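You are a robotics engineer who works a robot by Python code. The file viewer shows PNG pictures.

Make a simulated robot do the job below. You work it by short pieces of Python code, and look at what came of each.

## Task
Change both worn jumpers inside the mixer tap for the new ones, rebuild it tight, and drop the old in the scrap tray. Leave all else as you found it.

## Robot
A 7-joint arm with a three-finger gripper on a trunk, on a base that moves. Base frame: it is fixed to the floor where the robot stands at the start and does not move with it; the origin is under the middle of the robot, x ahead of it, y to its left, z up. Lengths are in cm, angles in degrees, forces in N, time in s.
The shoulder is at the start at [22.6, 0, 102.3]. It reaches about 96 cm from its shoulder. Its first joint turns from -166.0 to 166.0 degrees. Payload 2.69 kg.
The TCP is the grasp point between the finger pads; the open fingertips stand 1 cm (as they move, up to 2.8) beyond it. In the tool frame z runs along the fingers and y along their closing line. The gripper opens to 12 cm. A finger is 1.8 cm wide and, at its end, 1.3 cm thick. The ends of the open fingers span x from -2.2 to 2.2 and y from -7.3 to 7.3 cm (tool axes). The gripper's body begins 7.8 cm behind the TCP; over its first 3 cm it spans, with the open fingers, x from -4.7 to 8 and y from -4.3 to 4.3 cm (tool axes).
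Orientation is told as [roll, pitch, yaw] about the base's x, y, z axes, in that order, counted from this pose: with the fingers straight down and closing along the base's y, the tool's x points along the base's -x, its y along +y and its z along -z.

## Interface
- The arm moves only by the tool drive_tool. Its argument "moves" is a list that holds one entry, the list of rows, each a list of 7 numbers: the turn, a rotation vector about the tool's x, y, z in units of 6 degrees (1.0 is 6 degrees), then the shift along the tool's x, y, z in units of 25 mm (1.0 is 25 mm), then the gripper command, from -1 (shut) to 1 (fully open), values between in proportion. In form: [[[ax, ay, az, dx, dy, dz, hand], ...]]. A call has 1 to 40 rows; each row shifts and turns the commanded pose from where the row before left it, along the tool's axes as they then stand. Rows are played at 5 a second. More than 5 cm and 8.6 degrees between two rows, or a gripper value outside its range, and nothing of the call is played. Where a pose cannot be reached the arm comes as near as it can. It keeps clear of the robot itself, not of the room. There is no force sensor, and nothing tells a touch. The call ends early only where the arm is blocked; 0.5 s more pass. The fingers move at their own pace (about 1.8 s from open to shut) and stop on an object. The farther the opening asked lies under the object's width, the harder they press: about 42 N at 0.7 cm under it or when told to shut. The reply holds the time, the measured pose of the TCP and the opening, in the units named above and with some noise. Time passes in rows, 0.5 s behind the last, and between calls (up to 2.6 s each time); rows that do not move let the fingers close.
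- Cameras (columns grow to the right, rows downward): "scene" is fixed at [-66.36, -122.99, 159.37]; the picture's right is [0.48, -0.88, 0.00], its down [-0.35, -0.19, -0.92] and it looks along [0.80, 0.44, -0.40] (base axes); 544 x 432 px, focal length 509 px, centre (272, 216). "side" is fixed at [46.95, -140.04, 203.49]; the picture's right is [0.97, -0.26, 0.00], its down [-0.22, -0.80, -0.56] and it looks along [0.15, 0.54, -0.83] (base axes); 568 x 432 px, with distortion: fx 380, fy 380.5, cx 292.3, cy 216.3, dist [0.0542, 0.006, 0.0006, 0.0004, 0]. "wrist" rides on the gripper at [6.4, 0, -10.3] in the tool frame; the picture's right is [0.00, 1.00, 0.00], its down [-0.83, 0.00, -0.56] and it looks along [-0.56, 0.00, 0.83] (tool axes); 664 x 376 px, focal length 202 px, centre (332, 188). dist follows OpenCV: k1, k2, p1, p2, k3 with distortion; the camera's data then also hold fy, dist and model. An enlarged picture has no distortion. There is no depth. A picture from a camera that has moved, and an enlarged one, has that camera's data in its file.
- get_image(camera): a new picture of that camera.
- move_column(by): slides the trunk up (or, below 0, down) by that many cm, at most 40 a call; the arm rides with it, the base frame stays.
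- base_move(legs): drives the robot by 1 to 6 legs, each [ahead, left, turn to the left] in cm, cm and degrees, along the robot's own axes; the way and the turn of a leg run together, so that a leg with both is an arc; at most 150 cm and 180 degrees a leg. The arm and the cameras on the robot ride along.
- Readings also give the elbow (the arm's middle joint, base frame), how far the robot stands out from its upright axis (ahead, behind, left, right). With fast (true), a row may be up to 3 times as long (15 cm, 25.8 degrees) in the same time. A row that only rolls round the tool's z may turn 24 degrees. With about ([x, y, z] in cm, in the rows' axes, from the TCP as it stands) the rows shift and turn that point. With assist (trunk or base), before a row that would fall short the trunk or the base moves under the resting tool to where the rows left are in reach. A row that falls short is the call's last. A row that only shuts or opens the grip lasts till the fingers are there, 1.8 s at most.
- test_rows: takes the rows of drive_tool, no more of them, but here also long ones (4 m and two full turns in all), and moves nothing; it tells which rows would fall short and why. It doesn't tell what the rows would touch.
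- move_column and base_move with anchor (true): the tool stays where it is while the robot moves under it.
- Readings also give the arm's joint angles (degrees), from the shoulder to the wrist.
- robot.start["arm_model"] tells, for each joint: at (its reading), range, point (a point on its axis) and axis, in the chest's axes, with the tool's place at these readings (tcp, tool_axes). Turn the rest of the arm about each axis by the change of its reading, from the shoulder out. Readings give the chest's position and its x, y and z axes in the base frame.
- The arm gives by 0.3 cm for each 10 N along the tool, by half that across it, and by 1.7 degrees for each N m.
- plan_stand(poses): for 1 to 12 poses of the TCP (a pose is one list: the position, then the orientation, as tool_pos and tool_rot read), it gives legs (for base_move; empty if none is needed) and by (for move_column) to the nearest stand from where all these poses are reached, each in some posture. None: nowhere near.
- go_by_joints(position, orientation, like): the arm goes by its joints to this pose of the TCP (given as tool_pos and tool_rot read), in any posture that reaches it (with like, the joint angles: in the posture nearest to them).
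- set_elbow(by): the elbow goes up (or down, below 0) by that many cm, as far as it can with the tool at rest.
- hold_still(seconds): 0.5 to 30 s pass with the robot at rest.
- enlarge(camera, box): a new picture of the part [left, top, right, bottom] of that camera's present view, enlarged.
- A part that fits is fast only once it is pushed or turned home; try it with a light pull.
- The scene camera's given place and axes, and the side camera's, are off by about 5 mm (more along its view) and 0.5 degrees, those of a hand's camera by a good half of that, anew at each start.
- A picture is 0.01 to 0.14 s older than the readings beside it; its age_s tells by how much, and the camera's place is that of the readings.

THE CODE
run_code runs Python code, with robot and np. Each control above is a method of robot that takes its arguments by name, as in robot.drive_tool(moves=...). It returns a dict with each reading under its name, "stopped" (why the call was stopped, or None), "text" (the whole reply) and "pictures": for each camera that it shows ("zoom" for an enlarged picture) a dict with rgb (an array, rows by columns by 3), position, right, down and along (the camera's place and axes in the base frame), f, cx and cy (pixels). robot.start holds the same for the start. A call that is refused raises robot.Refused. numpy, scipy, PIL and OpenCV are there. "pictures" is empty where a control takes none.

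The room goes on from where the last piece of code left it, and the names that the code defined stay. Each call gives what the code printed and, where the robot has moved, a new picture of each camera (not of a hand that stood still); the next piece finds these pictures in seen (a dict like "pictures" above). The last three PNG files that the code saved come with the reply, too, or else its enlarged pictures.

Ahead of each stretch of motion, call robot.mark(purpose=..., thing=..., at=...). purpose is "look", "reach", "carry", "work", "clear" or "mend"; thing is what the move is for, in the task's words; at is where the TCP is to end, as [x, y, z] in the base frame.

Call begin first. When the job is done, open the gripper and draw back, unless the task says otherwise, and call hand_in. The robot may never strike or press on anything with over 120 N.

Request:
begin()

```text
The code runs in /workdir/runs/start0.
time: 0.0
tool_pos: [62.51, 16.3, 100.17]
tool_rot: [0.0, 0.0, 0.1]
opening: 12.0
joint angles: [-74.5, 95.3, 61.3, 108.1, 74.8, 115.2, 141.5]
elbow: [34.98, 33.47, 107.31]
trunk travel left (down, up): [-60.0, 1.3]
robot x, y, heading: [0.08, -0.23, -0.0]
stands out: [67.6, 30.6, 40.3, 30.6]
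chest position: [12.63, 0.02, 102.35]
chest axes: [[1.0, 0.0, 0.0], [0.0, 1.0, 0.0], [0.0, 0.0, 1.0]]
at 0 s; pictures: scene, wrist, side
```

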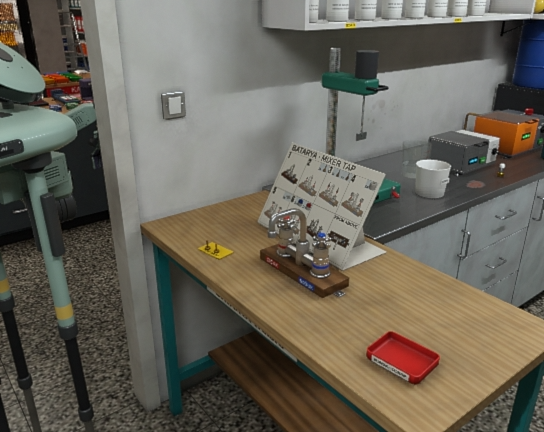

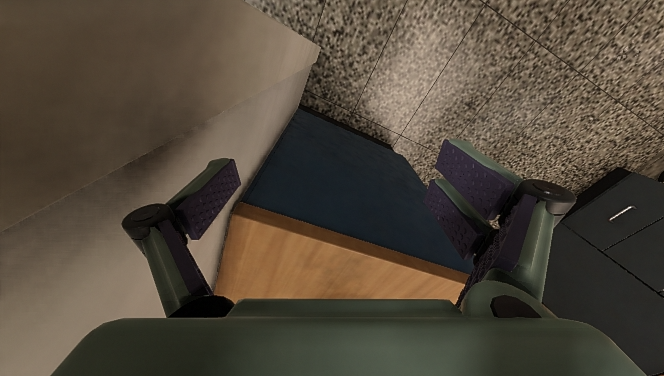

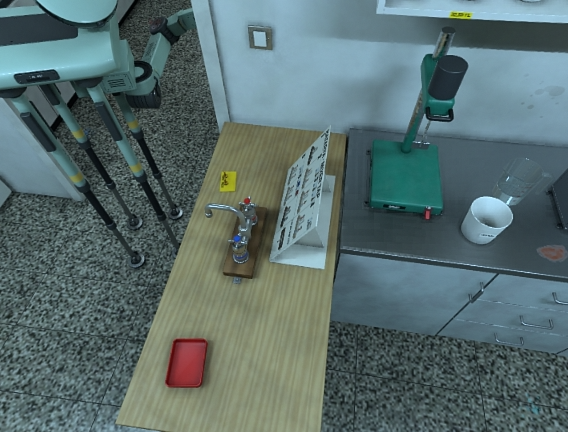

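```python
import json
from PIL import Image
s=robot.start
print(s.keys())
print(s['text'])
print(s['arm_model'])
for k,v in s['pictures'].items():
    print(k,{a:b for a,b in v.items() if a!='rgb'})
def sv(r,name,cam='zoom'):
    Image.fromarray(r['pictures'][cam]['rgb']).save(name)
r1=robot.enlarge(camera='scene',box=[250,135,395,275]); sv(r1,'a.png')
r2=robot.enlarge(camera='scene',box=[255,200,355,305]); sv(r2,'b.png')
r3=robot.enlarge(camera='side',box=[190,165,290,295]); sv(r3,'c.png')
print(r1['pictures']['zoom']['rgb'].shape)
```

```text
dict_keys(['stopped', 'text', 'time', 'tool_pos', 'tool_rot', 'opening', 'joint angles', 'elbow', 'trunk travel left (down, up)', 'robot x, y, heading', 'stands out', 'chest position', 'chest axes', 'pictures', 'arm_model'])
time: 0.0
tool_pos: [62.51, 16.3, 100.17]
tool_rot: [0.0, 0.0, 0.1]
opening: 12.0
joint angles: [-74.5, 95.3, 61.3, 108.1, 74.8, 115.2, 141.5]
elbow: [34.98, 33.47, 107.31]
trunk travel left (down, up): [-60.0, 1.3]
robot x, y, heading: [0.08, -0.23, -0.0]
stands out: [67.6, 30.6, 40.3, 30.6]
chest position: [12.63, 0.02, 102.35]
chest axes: [[1.0, 0.0, 0.0], [0.0, 1.0, 0.0], [0.0, 0.0, 1.0]]
{'at': [-74.48, 95.33, 61.28, 108.12, 74.82, 115.16, 141.52], 'range': [[-164.0, 164.0], [-66.0, 124.0], [-147.0, 147.0], [2.0, 147.0], [-164.0, 164.0], [-115.0, 115.0], [-172.0, 172.0]], 'point': [[10.0, 0.0, 10.0], [10.0, 0.0, 0.0], [12.88, 10.36, 1.0], [22.53, 33.56, 5.03], [32.5, 29.99, 10.77], [49.86, 16.23, 21.2], [49.86, 16.23, 14.2]], 'axis': [[0.0, 0.0, -1.0], [0.9635, -0.2676, 0.0], [0.2664, 0.9594, 0.0929], [0.4848, -0.05, -0.8732], [0.7089, -0.5623, 0.4258], [0.6214, 0.7835, 0.0001], [0.0006, -0.0003, -1.0]], 'slides': [False, False, False, False, False, False, False], 'tcp': [49.87, 16.22, -2.34], 'tool_axes':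 [[-1.0, -0.0011, -0.0006], [-0.0011, 1.0, -0.0003], [0.0006, -0.0003, -1.0]]}
scene {'position': array([ -66.36, -122.99,  159.37]), 'right': array([ 0.4823, -0.876 ,  0.    ]), 'down': array([-0.3518, -0.1937, -0.9158]), 'along': array([ 0.8023,  0.4417, -0.4016]), 'f': 509.2, 'cx': 272.0, 'cy': 216.0, 'age_s': 0.084}
wrist {'position': array([ 56.04,  16.23, 110.24]), 'right': array([-5.8e-03,  1.0e+00,  8.0e-04]), 'down': array([0.8311, 0.0044, 0.556 ]), 'along': array([ 0.556 ,  0.0038, -0.8311]), 'f': 201.8, 'cx': 332.0, 'cy': 188.0, 'age_s': 0.037}
side {'position': array([  46.95, -140.04,  203.49]), 'right': array([ 0.9655, -0.2603,  0.    ]), 'down': array([-0.2156, -0.8   , -0.5599]), 'along': array([ 0.1457,  0.5406, -0.8285]), 'f': 380.0, 'cx': 292.3, 'cy': 216.3, 'fy': 380.5, 'dist': array([0.0542, 0.006 , 0.0006, 0.0004, 0.    ]), 'model': 'radial', 'age_s': 0.06}
(432, 544, 3)
at 0 s; pictures: a.png, b.png, c.png
```

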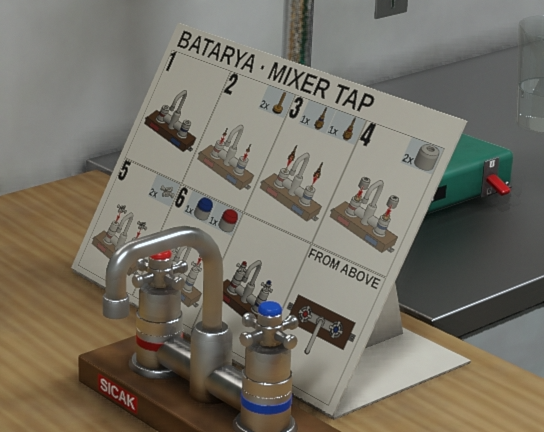

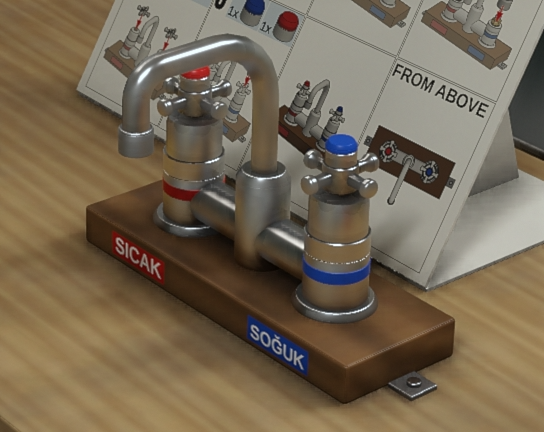

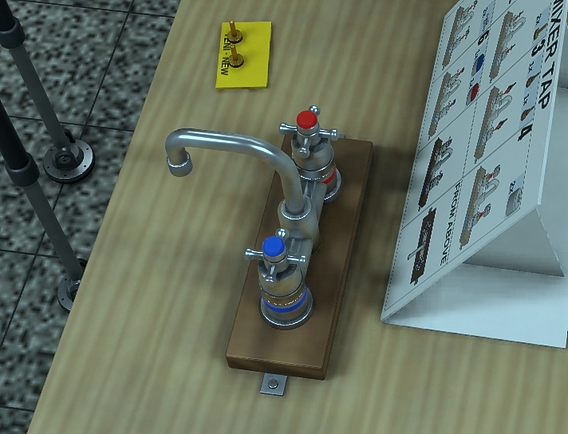

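```python
def zoom(cam,box,name,scale=2):
    r=robot.enlarge(camera=cam,box=box)
    p=r['pictures']['zoom']
    im=Image.fromarray(p['rgb'])
    if scale!=1: im=im.resize((int(im.width*scale),int(im.height*scale)),Image.LANCZOS)
    im.save(name)
    return p
z1=zoom('scene',[275,145,345,205],'a.png')
z2=zoom('scene',[315,155,385,215],'b.png')
z3=zoom('scene',[255,180,335,245],'c.png')
print({a:b for a,b in z1.items() if a!='rgb'})
```

```text
{'position': array([ -66.36, -122.99,  159.37]), 'right': array([ 0.4823, -0.876 ,  0.    ]), 'down': array([-0.3518, -0.1937, -0.9158]), 'along': array([ 0.8023,  0.4417, -0.4016]), 'f': 3666.3, 'cx': -1.6, 'cy': 511.2, 'age_s': 0.084}
at 0 s; pictures: a.png, b.png, c.png
```

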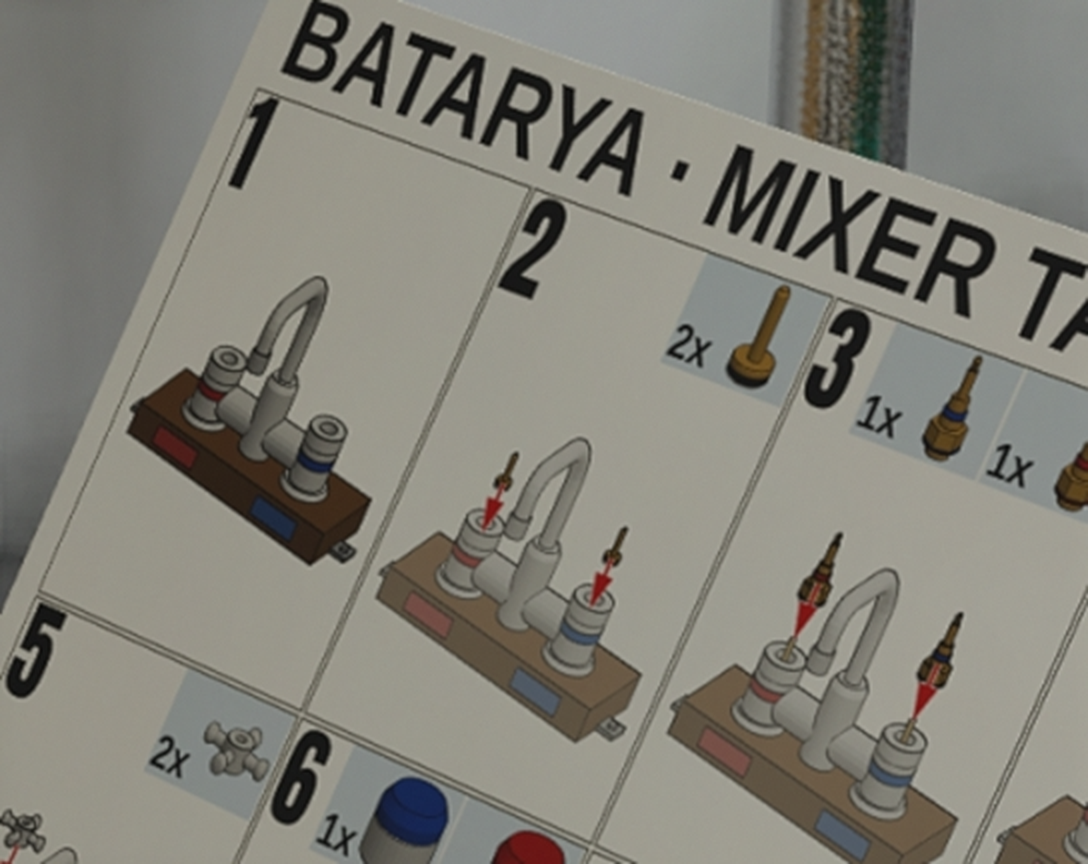

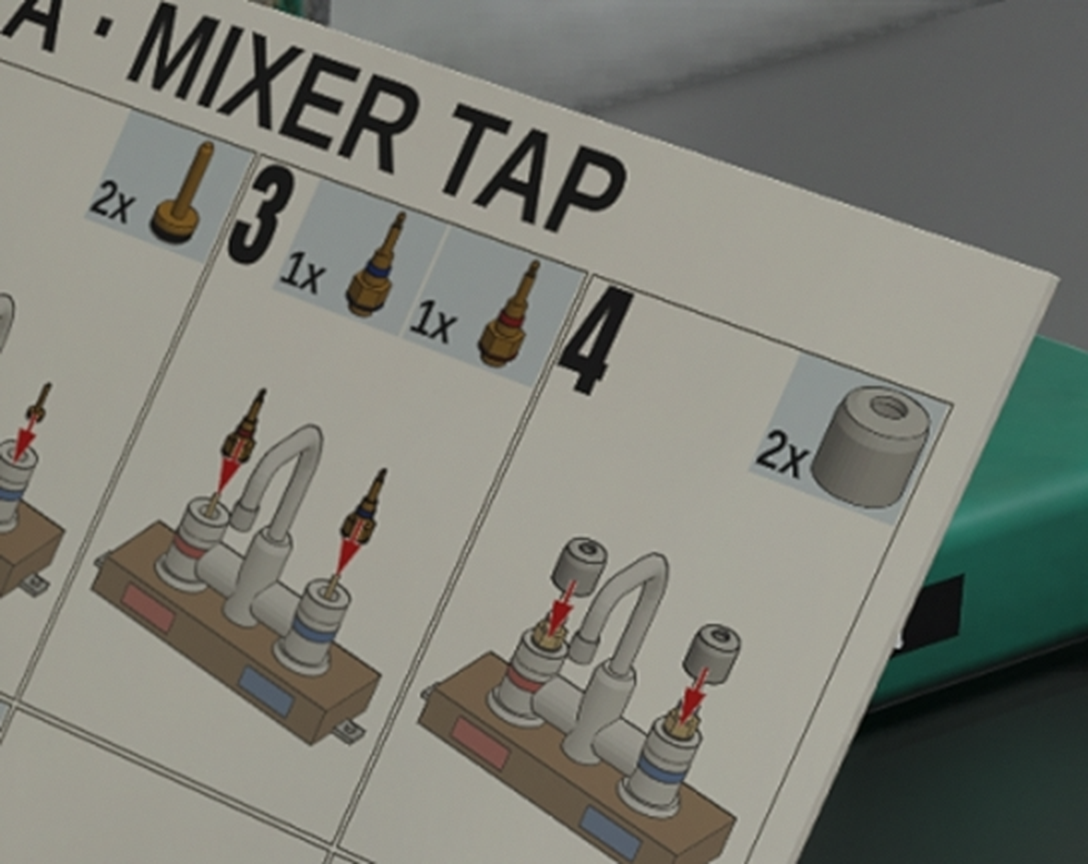

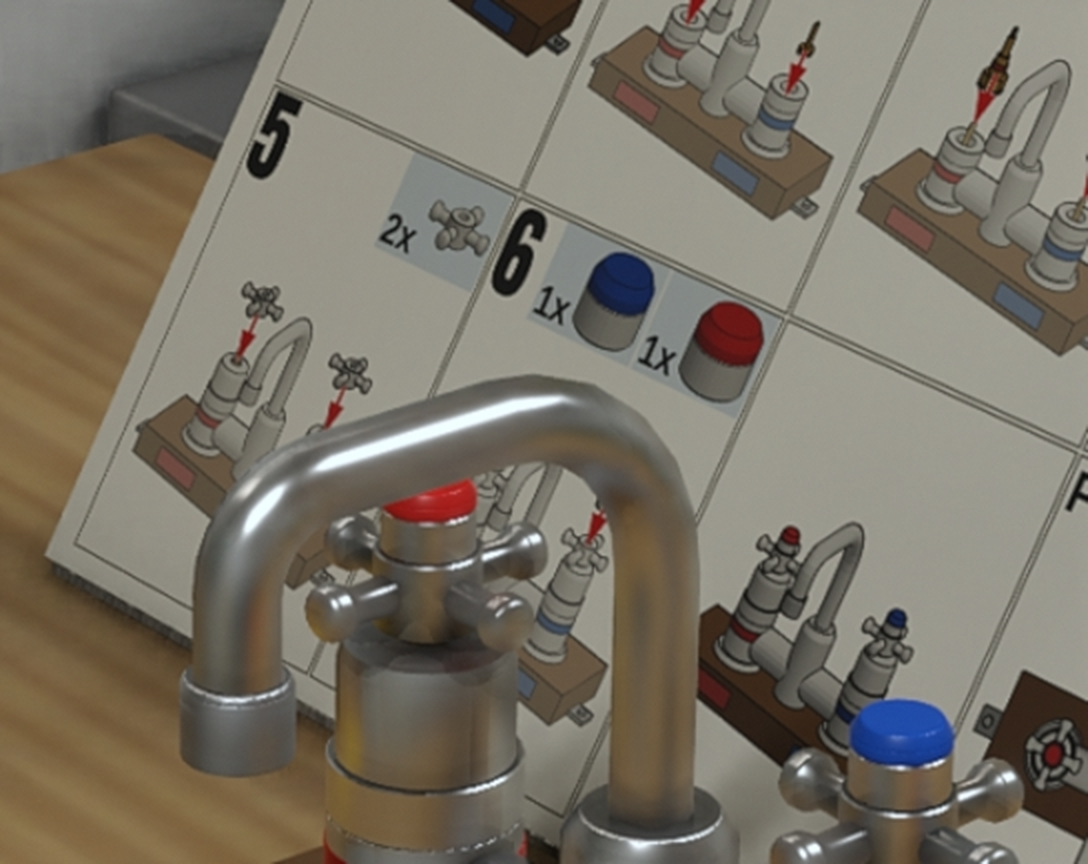

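```python
z4=zoom('scene',[200,280,305,365],'a.png')
z5=zoom('scene',[185,225,245,275],'b.png')
z6=zoom('scene',[355,320,450,395],'c.png')
```

```text
at 0 s; pictures: a.png, b.png, c.png
```

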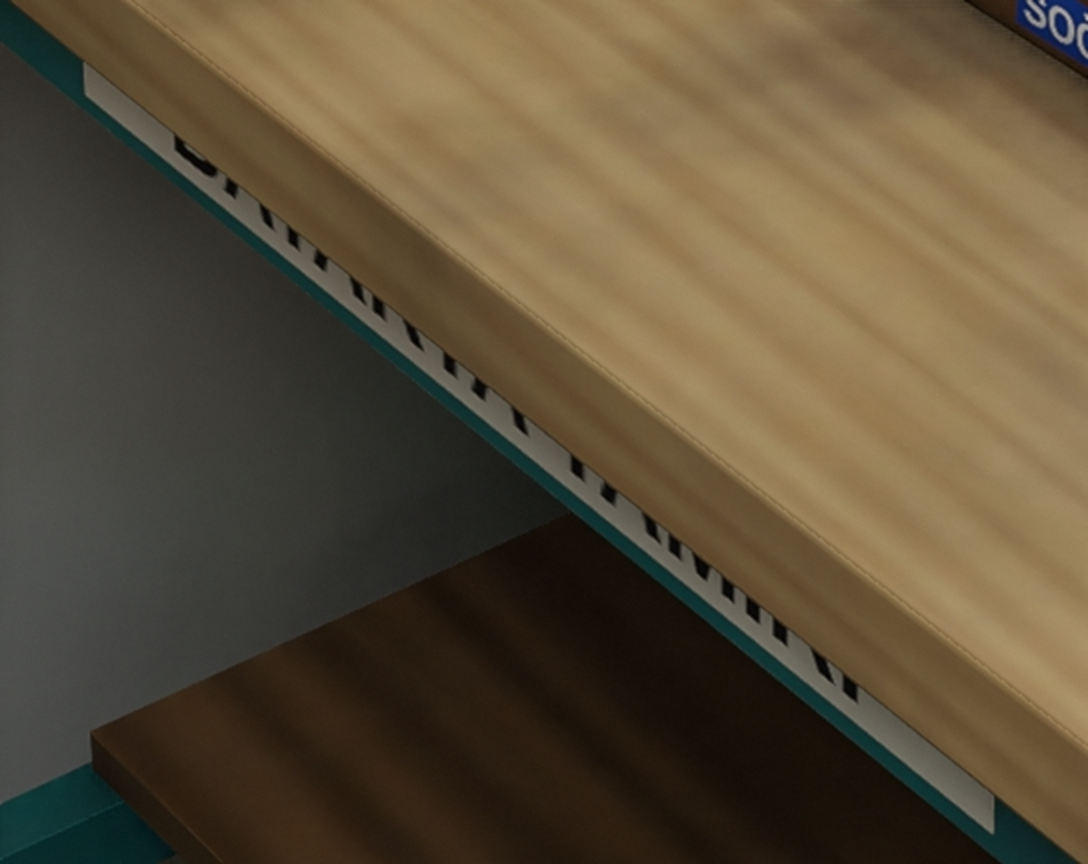

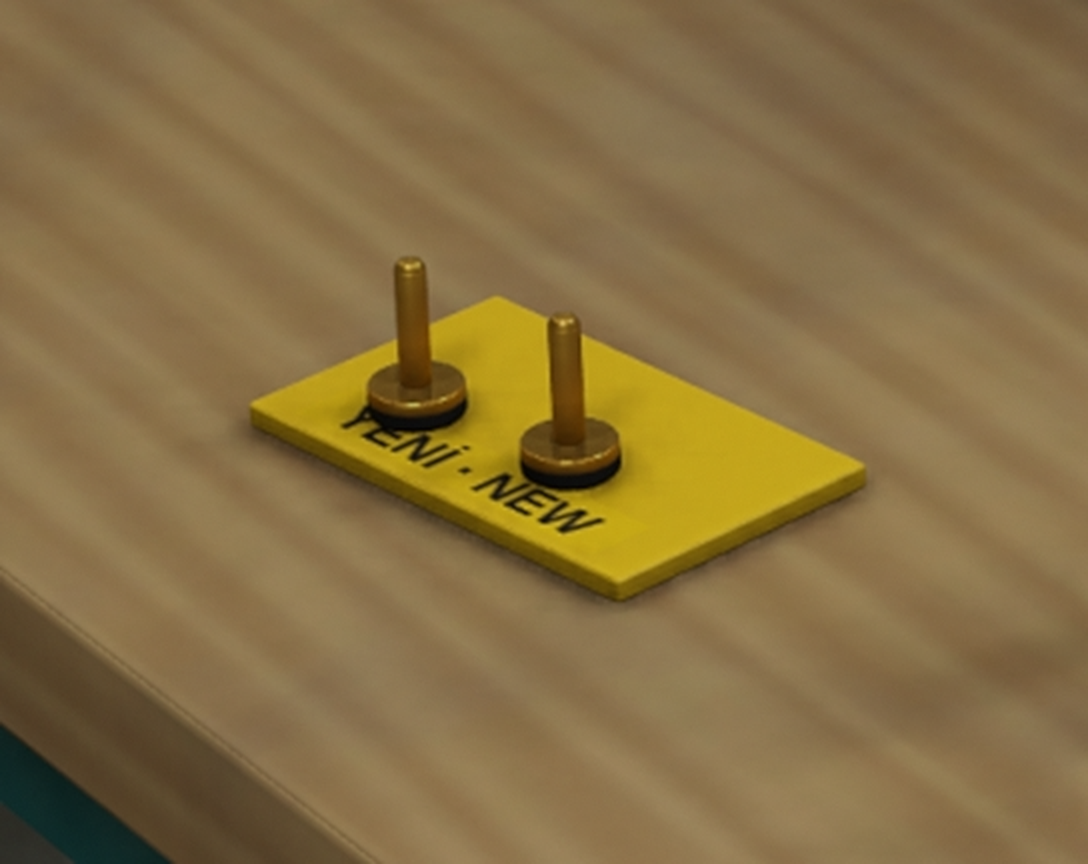

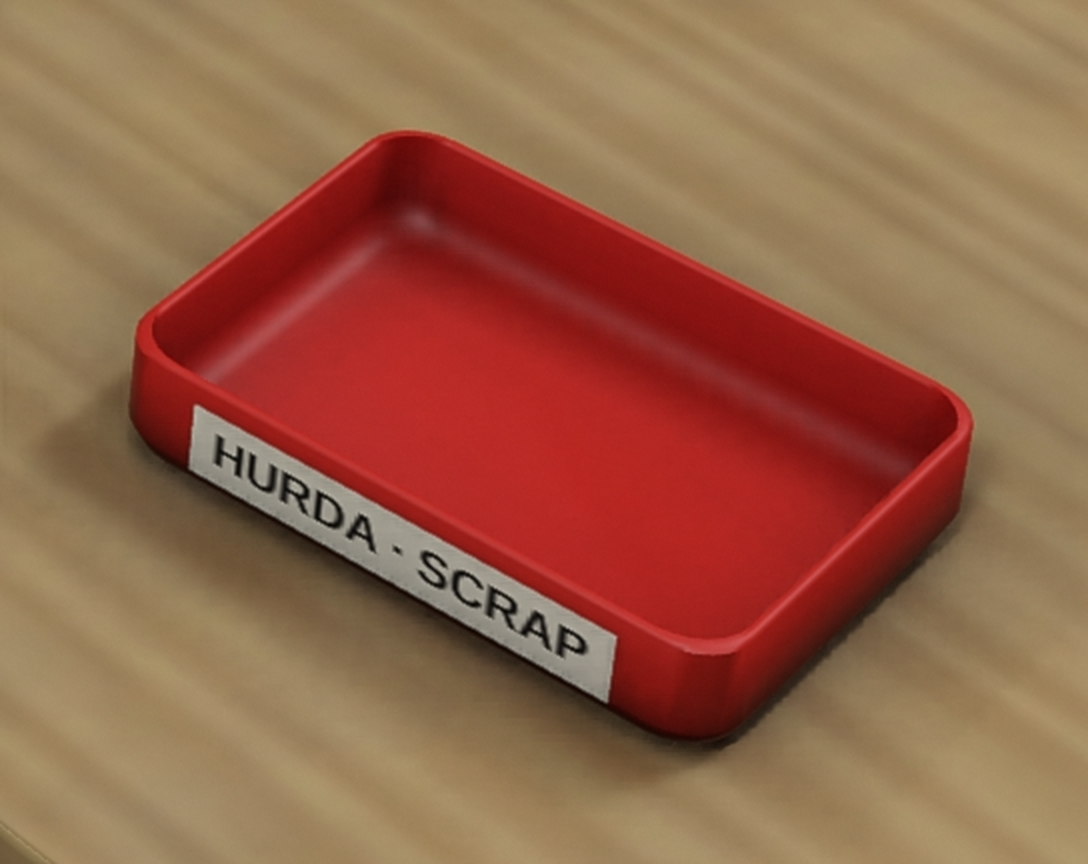

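```python
zs_blue=zoom('scene',[296,224,346,284],'a.png')
zs_red=zoom('scene',[261,203,311,263],'b.png')
zd_tap=zoom('side',[212,190,276,270],'c.png')
for z in (zs_blue,zs_red,zd_tap): print({a:b for a,b in z.items() if a!='rgb'}, z['rgb'].shape)
```

```text
{'position': array([ -66.36, -122.99,  159.37]), 'right': array([ 0.4823, -0.876 ,  0.    ]), 'down': array([-0.3518, -0.1937, -0.9158]), 'along': array([ 0.8023,  0.4417, -0.4016]), 'f': 3666.3, 'cx': -80.8, 'cy': -57.6, 'age_s': 0.084} (432, 544, 3)
{'position': array([ -66.36, -122.99,  159.37]), 'right': array([ 0.4823, -0.876 ,  0.    ]), 'down': array([-0.3518, -0.1937, -0.9158]), 'along': array([ 0.8023,  0.4417, -0.4016]), 'f': 3666.3, 'cx': 171.2, 'cy': 93.6, 'age_s': 0.084} (432, 544, 3)
{'position': array([  46.95, -140.04,  203.49]), 'right': array([ 0.9655, -0.2603,  0.    ]), 'down': array([-0.2156, -0.8   , -0.5599]), 'along': array([ 0.1457,  0.5406, -0.8285]), 'f': 2066.1, 'cx': 546.0, 'cy': 142.9, 'age_s': 0.06} (434, 568, 3)
at 0 s; pictures: a.png, b.png, c.png
```

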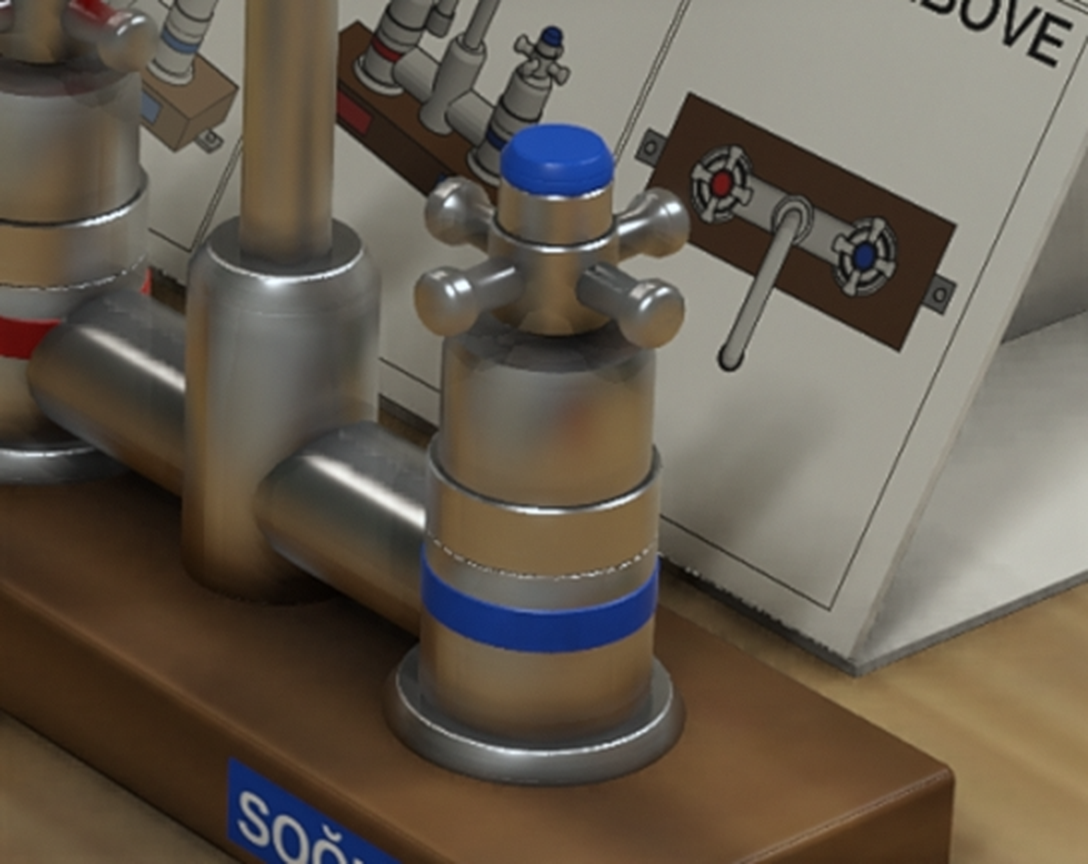

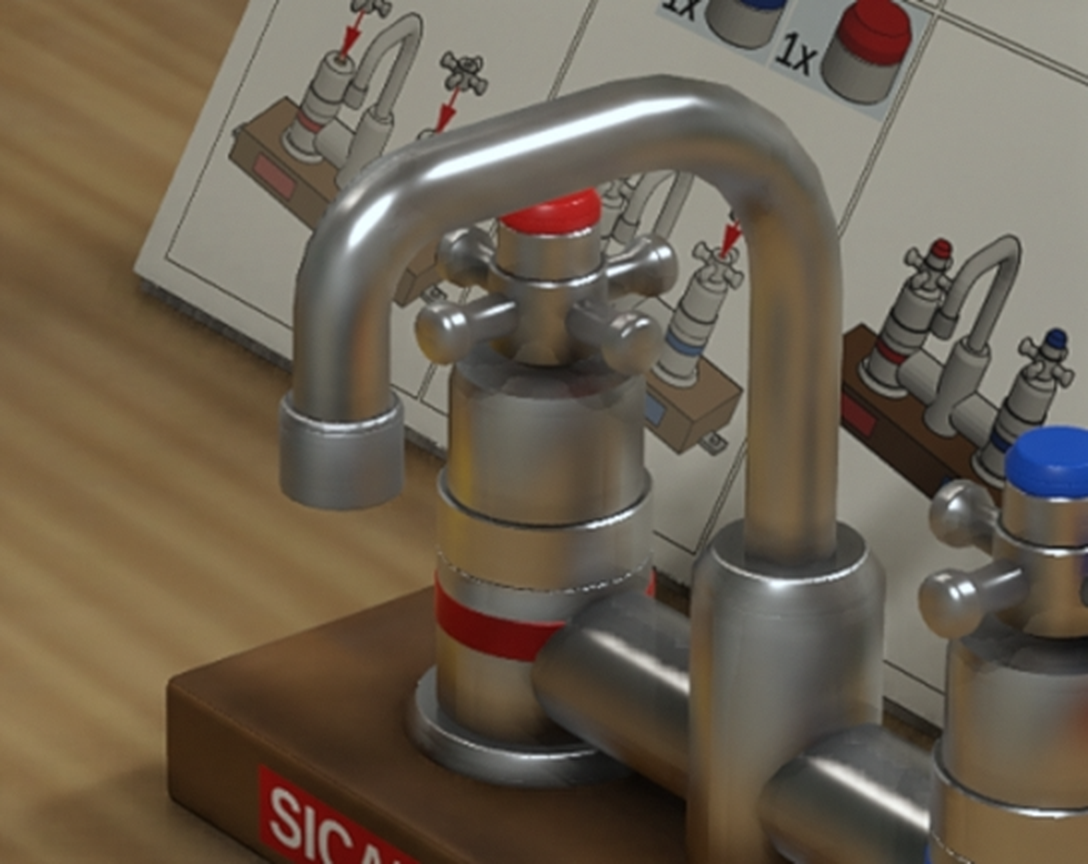

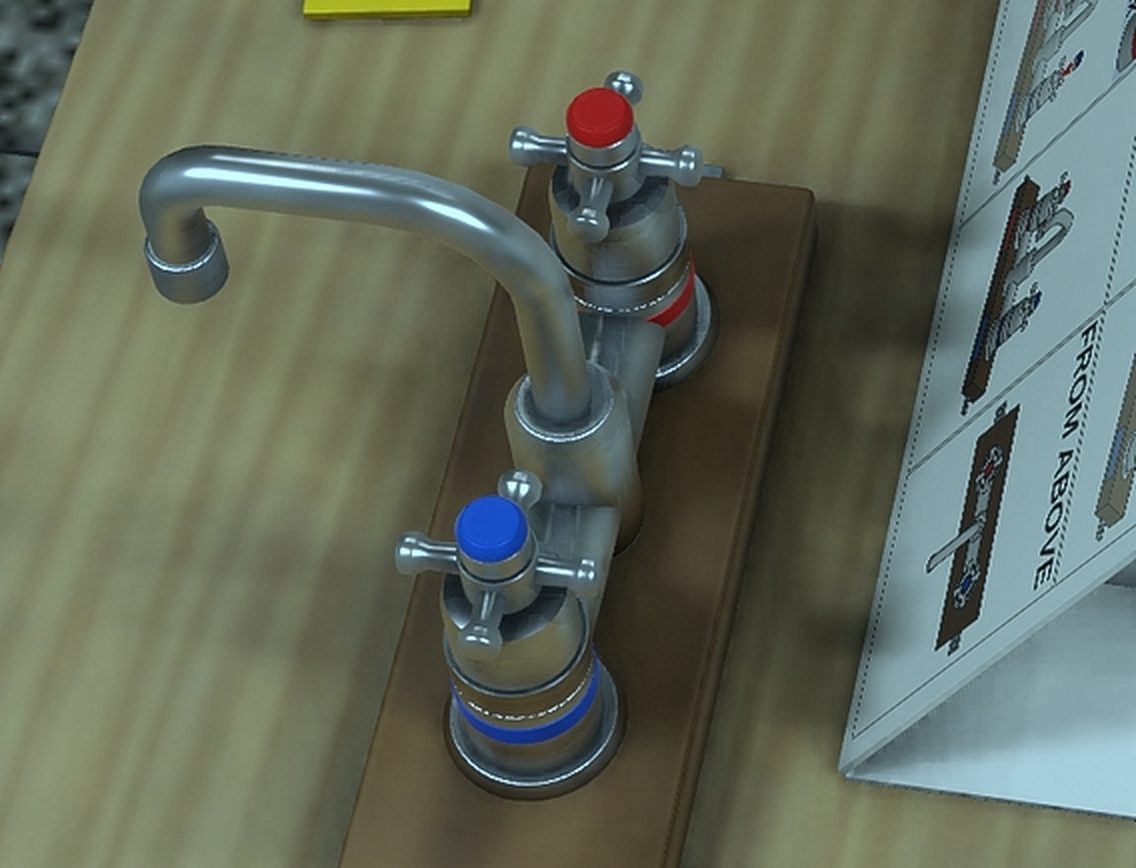

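```python
import cv2
np.set_printoptions(precision=2,suppress=True,linewidth=150)
def ray(p,u,v,sc=1):
    if sc!=1:
        u=(u+0.5)/sc-0.5; v=(v+0.5)/sc-0.5
    fy=p.get('fy',p['f'])
    if 'dist' in p and p['dist'] is not None and np.any(p['dist']):
        K=np.array([[p['f'],0,p['cx']],[0,fy,p['cy']],[0,0,1.]])
        x,y=cv2.undistortPoints(np.array([[[u,v]]],float),K,np.array(p['dist'],float))[0,0]
    else:
        x=(u-p['cx'])/p['f']; y=(v-p['cy'])/fy
    d=x*np.array(p['right'])+y*np.array(p['down'])+np.array(p['along'])
    return np.array(p['position'],float), d/np.linalg.norm(d)
def tri(*rays):
    A=np.zeros((3,3));b=np.zeros(3)
    for o,d in rays:
        M=np.eye(3)-np.outer(d,d);A+=M;b+=M@o
    X=np.linalg.solve(A,b)
    return X,[round(float(np.linalg.norm(np.cross(X-o,d))),2) for o,d in rays]
def onz(r,z):
    o,d=r; return o+d*(z-o[2])/d[2]
def proj(p,X,sc=1):
    X=np.array(X,float)-np.array(p['position'])
    x=X@np.array(p['right']);y=X@np.array(p['down']);z=X@np.array(p['along'])
    x=x/z;y=y/z
    if 'dist' in p and p['dist'] is not None:
        k=p['dist'];r2=x*x+y*y;f=1+k[0]*r2+k[1]*r2*r2
        x,y=x*f+2*k[2]*x*y+k[3]*(r2+2*x*x),y*f+k[2]*(r2+2*y*y)+2*k[3]*x*y
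    u=p['f']*x+p['cx'];v=p.get('fy',p['f'])*y+p['cy']
    return np.array([(u+0.5)*sc-0.5,(v+0.5)*sc-0.5])
S0=s['pictures']['scene'];D0=s['pictures']['side']
print('blue top',tri(ray(zs_blue,557,147,2),ray(zd_tap,491,524,2)))
print('red top',tri(ray(zs_red,550,190,2),ray(zd_tap,599,113,2)))
print('spout end',tri(ray(zs_red,342,480,2),ray(zd_tap,190,272,2)))
print('card corner',tri(ray(zs_blue,858,672,2),ray(zd_tap,843,776,2)))
print('table corner near wall',tri(ray(S0,141,225),ray(D0,224,122)))
print('card top corner',tri(ray(S0,385,174),ray(D0,316,229)), tri(ray(S0,293,142),ray(D0,330,126)))
zd_j=zoom('side',[205,160,255,205],'a.png')
zd_t=zoom('side',[150,325,225,400],'b.png')
zd_b=zoom('side',[205,235,275,295],'c.png')
```

```text
blue top (array([ 46.07, -76.32, 100.92]), [0.23, 0.23])
red top (array([ 51.95, -62.71, 100.97]), [0.21, 0.21])
spout end (array([ 38.91, -65.19, 100.75]), [0.2, 0.2])
card corner (array([ 55.05, -79.45,  86.33]), [0.15, 0.15])
table corner near wall (array([51.39, -6.7 , 86.16]), [0.0, 0.0])
card top corner (array([ 68.37, -85.73, 112.26]), [0.62, 0.62]) (array([ 85.08, -47.93, 112.69]), [0.19, 0.19])
at 0 s; pictures: a.png, b.png, c.png
```

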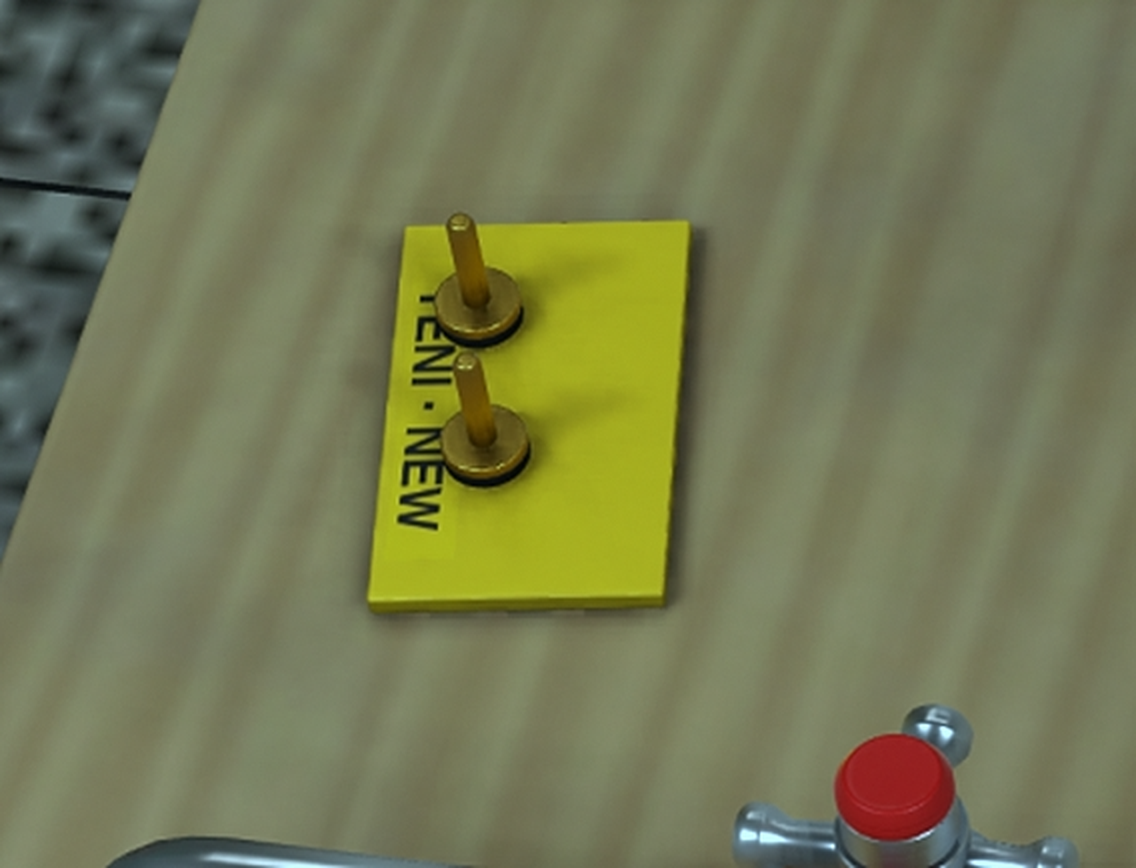

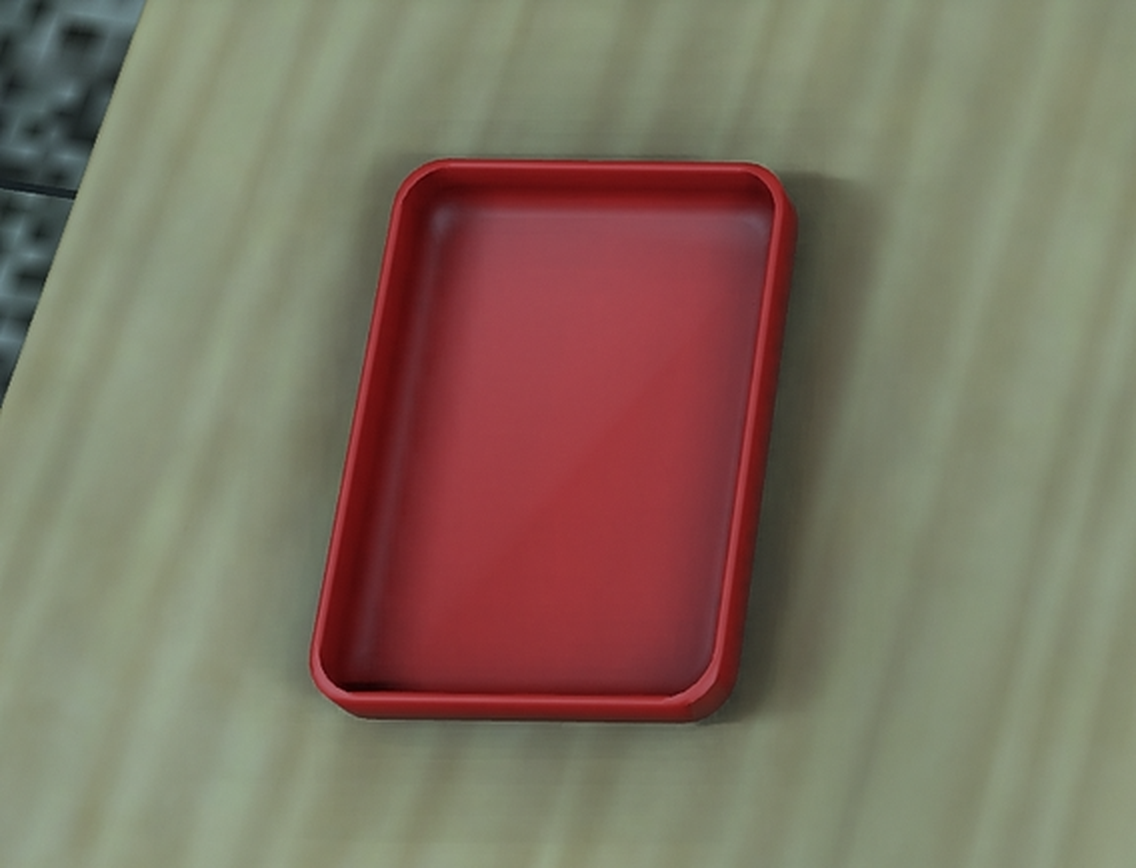

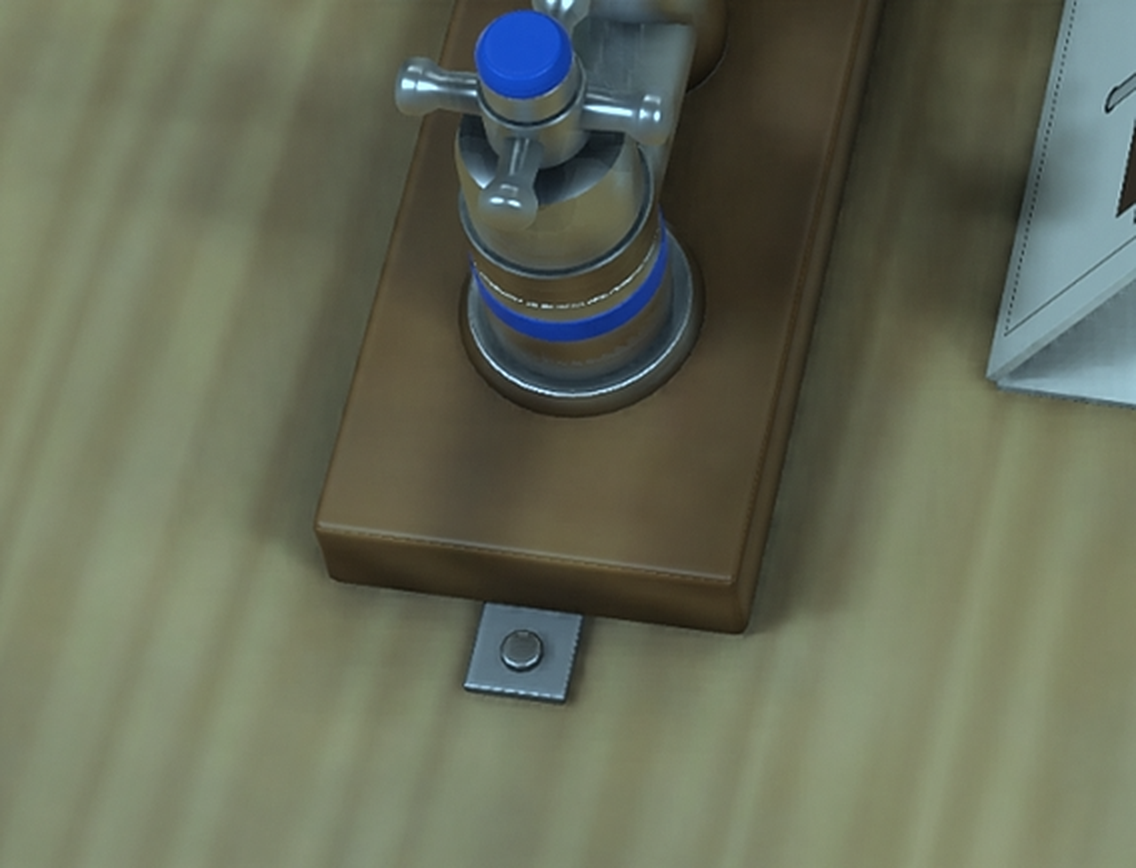

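```python
print('J1 top',tri(ray(z5,409,263,2),ray(zd_j,459,221,2)))
print('J2 top',tri(ray(z5,564,319,2),ray(zd_j,466,360,2)))
print('J1 disc',tri(ray(z5,417,384,2),ray(zd_j,478,301,2)))
print('J2 disc',tri(ray(z5,570,440,2),ray(zd_j,484,440,2)))
for a,b in [((251,405),(406,227)),((497,296),(689,221)),((866,466),(664,597)),((620,583),(369,600))]:
    print('yellow',tri(ray(z5,*a,2),ray(zd_j,*b,2)))
print('tray centre', onz(ray(zd_t,550,430,2),88.3), onz(ray(z6,555,390,2),88.3))
for q in [(395,160),(790,162),(712,705),(305,700)]: print('tray',onz(ray(zd_t,*q,2),88.3))
for q in [(224,122),(347,134),(116,422),(320,431),(170,272),(334,280)]: print('table',q,onz(ray(D0,*q),86.2))
for q in [(141,225),(340,431),(543,365),(470,431)]: print('tableS',q,onz(ray(S0,*q),86.2))
print('board corner',tri(ray(zs_blue,950,768,2),ray(zd_b,735,583,2)))
for q in [(318,525),(735,583)]: print('board',onz(ray(zd_b,*q,2),89.2))
for q in [(530,168),(812,190)]: print('board',onz(ray(zd_tap,*q,2),89.2))
# heights along blue axis
def zline(p,xy,zs,sc=2):
    for z in zs: print(z,proj(p,[xy[0],xy[1],z],sc))
zline(zs_blue,(46.07,-76.32),np.arange(88,102,1.0))
print(robot.test_rows.__doc__)
```

```text
J1 top (array([ 46.74, -38.18,  89.75]), [0.18, 0.18])
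J2 top (array([ 46.28, -41.82,  89.73]), [0.18, 0.18])
J1 disc (array([ 46.76, -38.21,  87.32]), [0.21, 0.21])
J2 disc (array([ 46.27, -41.87,  87.32]), [0.23, 0.23])
yellow (array([ 45.64, -35.32,  86.7 ]), [0.19, 0.19])
yellow (array([ 51.37, -36.67,  86.69]), [0.2, 0.2])
yellow (array([ 49.09, -46.22,  86.61]), [0.24, 0.24])
yellow (array([ 43.35, -44.85,  86.66]), [0.19, 0.19])
tray centre [  24.5  -105.68   88.3 ] [  24.64 -105.13   88.3 ]
tray [ 21.42 -97.99  88.3 ]
tray [  31.14 -100.67   88.3 ]
tray [  27.54 -113.04   88.3 ]
tray [  18.16 -110.4    88.3 ]
table (224, 122) [51.39 -6.74 86.2 ]
table (347, 134) [101.74 -28.06  86.2 ]
table (116, 422) [   4.78 -115.23   86.2 ]
table (320, 431) [  56.76 -131.92   86.2 ]
table (170, 272) [ 21.9  -74.61  86.2 ]
table (334, 280) [ 74.35 -91.89  86.2 ]
tableS (141, 225) [51.33 -6.76 86.2 ]
tableS (340, 431) [   0.3  -100.44   86.2 ]
tableS (543, 365) [  38.11 -131.86   86.2 ]
tableS (470, 431) [  11.73 -121.2    86.2 ]
board corner (array([ 48.06, -84.03,  88.94]), [0.3, 0.3])
board [ 39.19 -80.59  89.2 ]
board [ 48.07 -84.48  89.2 ]
board [ 49.83 -55.79  89.2 ]
board [ 58.89 -59.18  89.2 ]
88.0 [540.31 766.81]
89.0 [542.34 721.07]
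90.0 [544.37 675.06]
91.0 [546.42 628.79]
92.0 [548.48 582.25]
93.0 [550.56 535.44]
94.0 [552.64 488.36]
95.0 [554.74 440.99]
96.0 [556.85 393.35]
97.0 [558.97 345.43]
98.0 [561.11 297.22]
99.0 [563.25 248.72]
100.0 [565.41 199.94]
101.0 [567.59 150.86]
None
at 0 s; pictures: none, as the robot has not moved
```

```python
from scipy.spatial.transform import Rotation as Rot
H=np.radians(-23.4)
U=np.array([np.cos(H),np.sin(H),0]);W=np.array([-np.sin(H),np.cos(H),0]);Z=np.array([0,0,1.])
def T(X): X=np.array(X,float); return np.array([X@U,X@W,X[2]])
def B(u,w,z): return u*U+w*W+z*Z
zw1=zoom('wrist',[400,120,600,320],'a.png')
zw2=zoom('wrist',[90,120,290,320],'b.png')
zd_r=zoom('side',[90,0,250,130],'c.png')
W0=s['pictures']['wrist']
print('jamb floor', T(onz(ray(S0,152,410),0)),T(onz(ray(S0,136,402),0)),T(onz(ray(S0,170,398),0)))
print('wrist jamb floor', T(onz(ray(W0,320,50),0)),T(onz(ray(W0,303,103),0)))
print('spout top',[ (T(tri(ray(zs_red,*a,2),ray(zd_tap,*b,2))[0]),tri(ray(zs_red,*a,2),ray(zd_tap,*b,2))[1]) for a,b in [((660,120),(440,205)),((420,190),(215,175))]])
```

```text
jamb floor [47.59 19.47  0.  ] [44.22 27.82  0.  ] [56.73 21.07  0.  ]
wrist jamb floor [46.1  31.82  0.  ] [70.45 32.19  0.  ]
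spout top [(array([ 69.73, -43.79, 105.42]), [0.39, 0.39]), (array([ 63.35, -44.38, 106.07]), [0.17, 0.17])]
at 0 s; pictures: a.png, b.png, c.png
```

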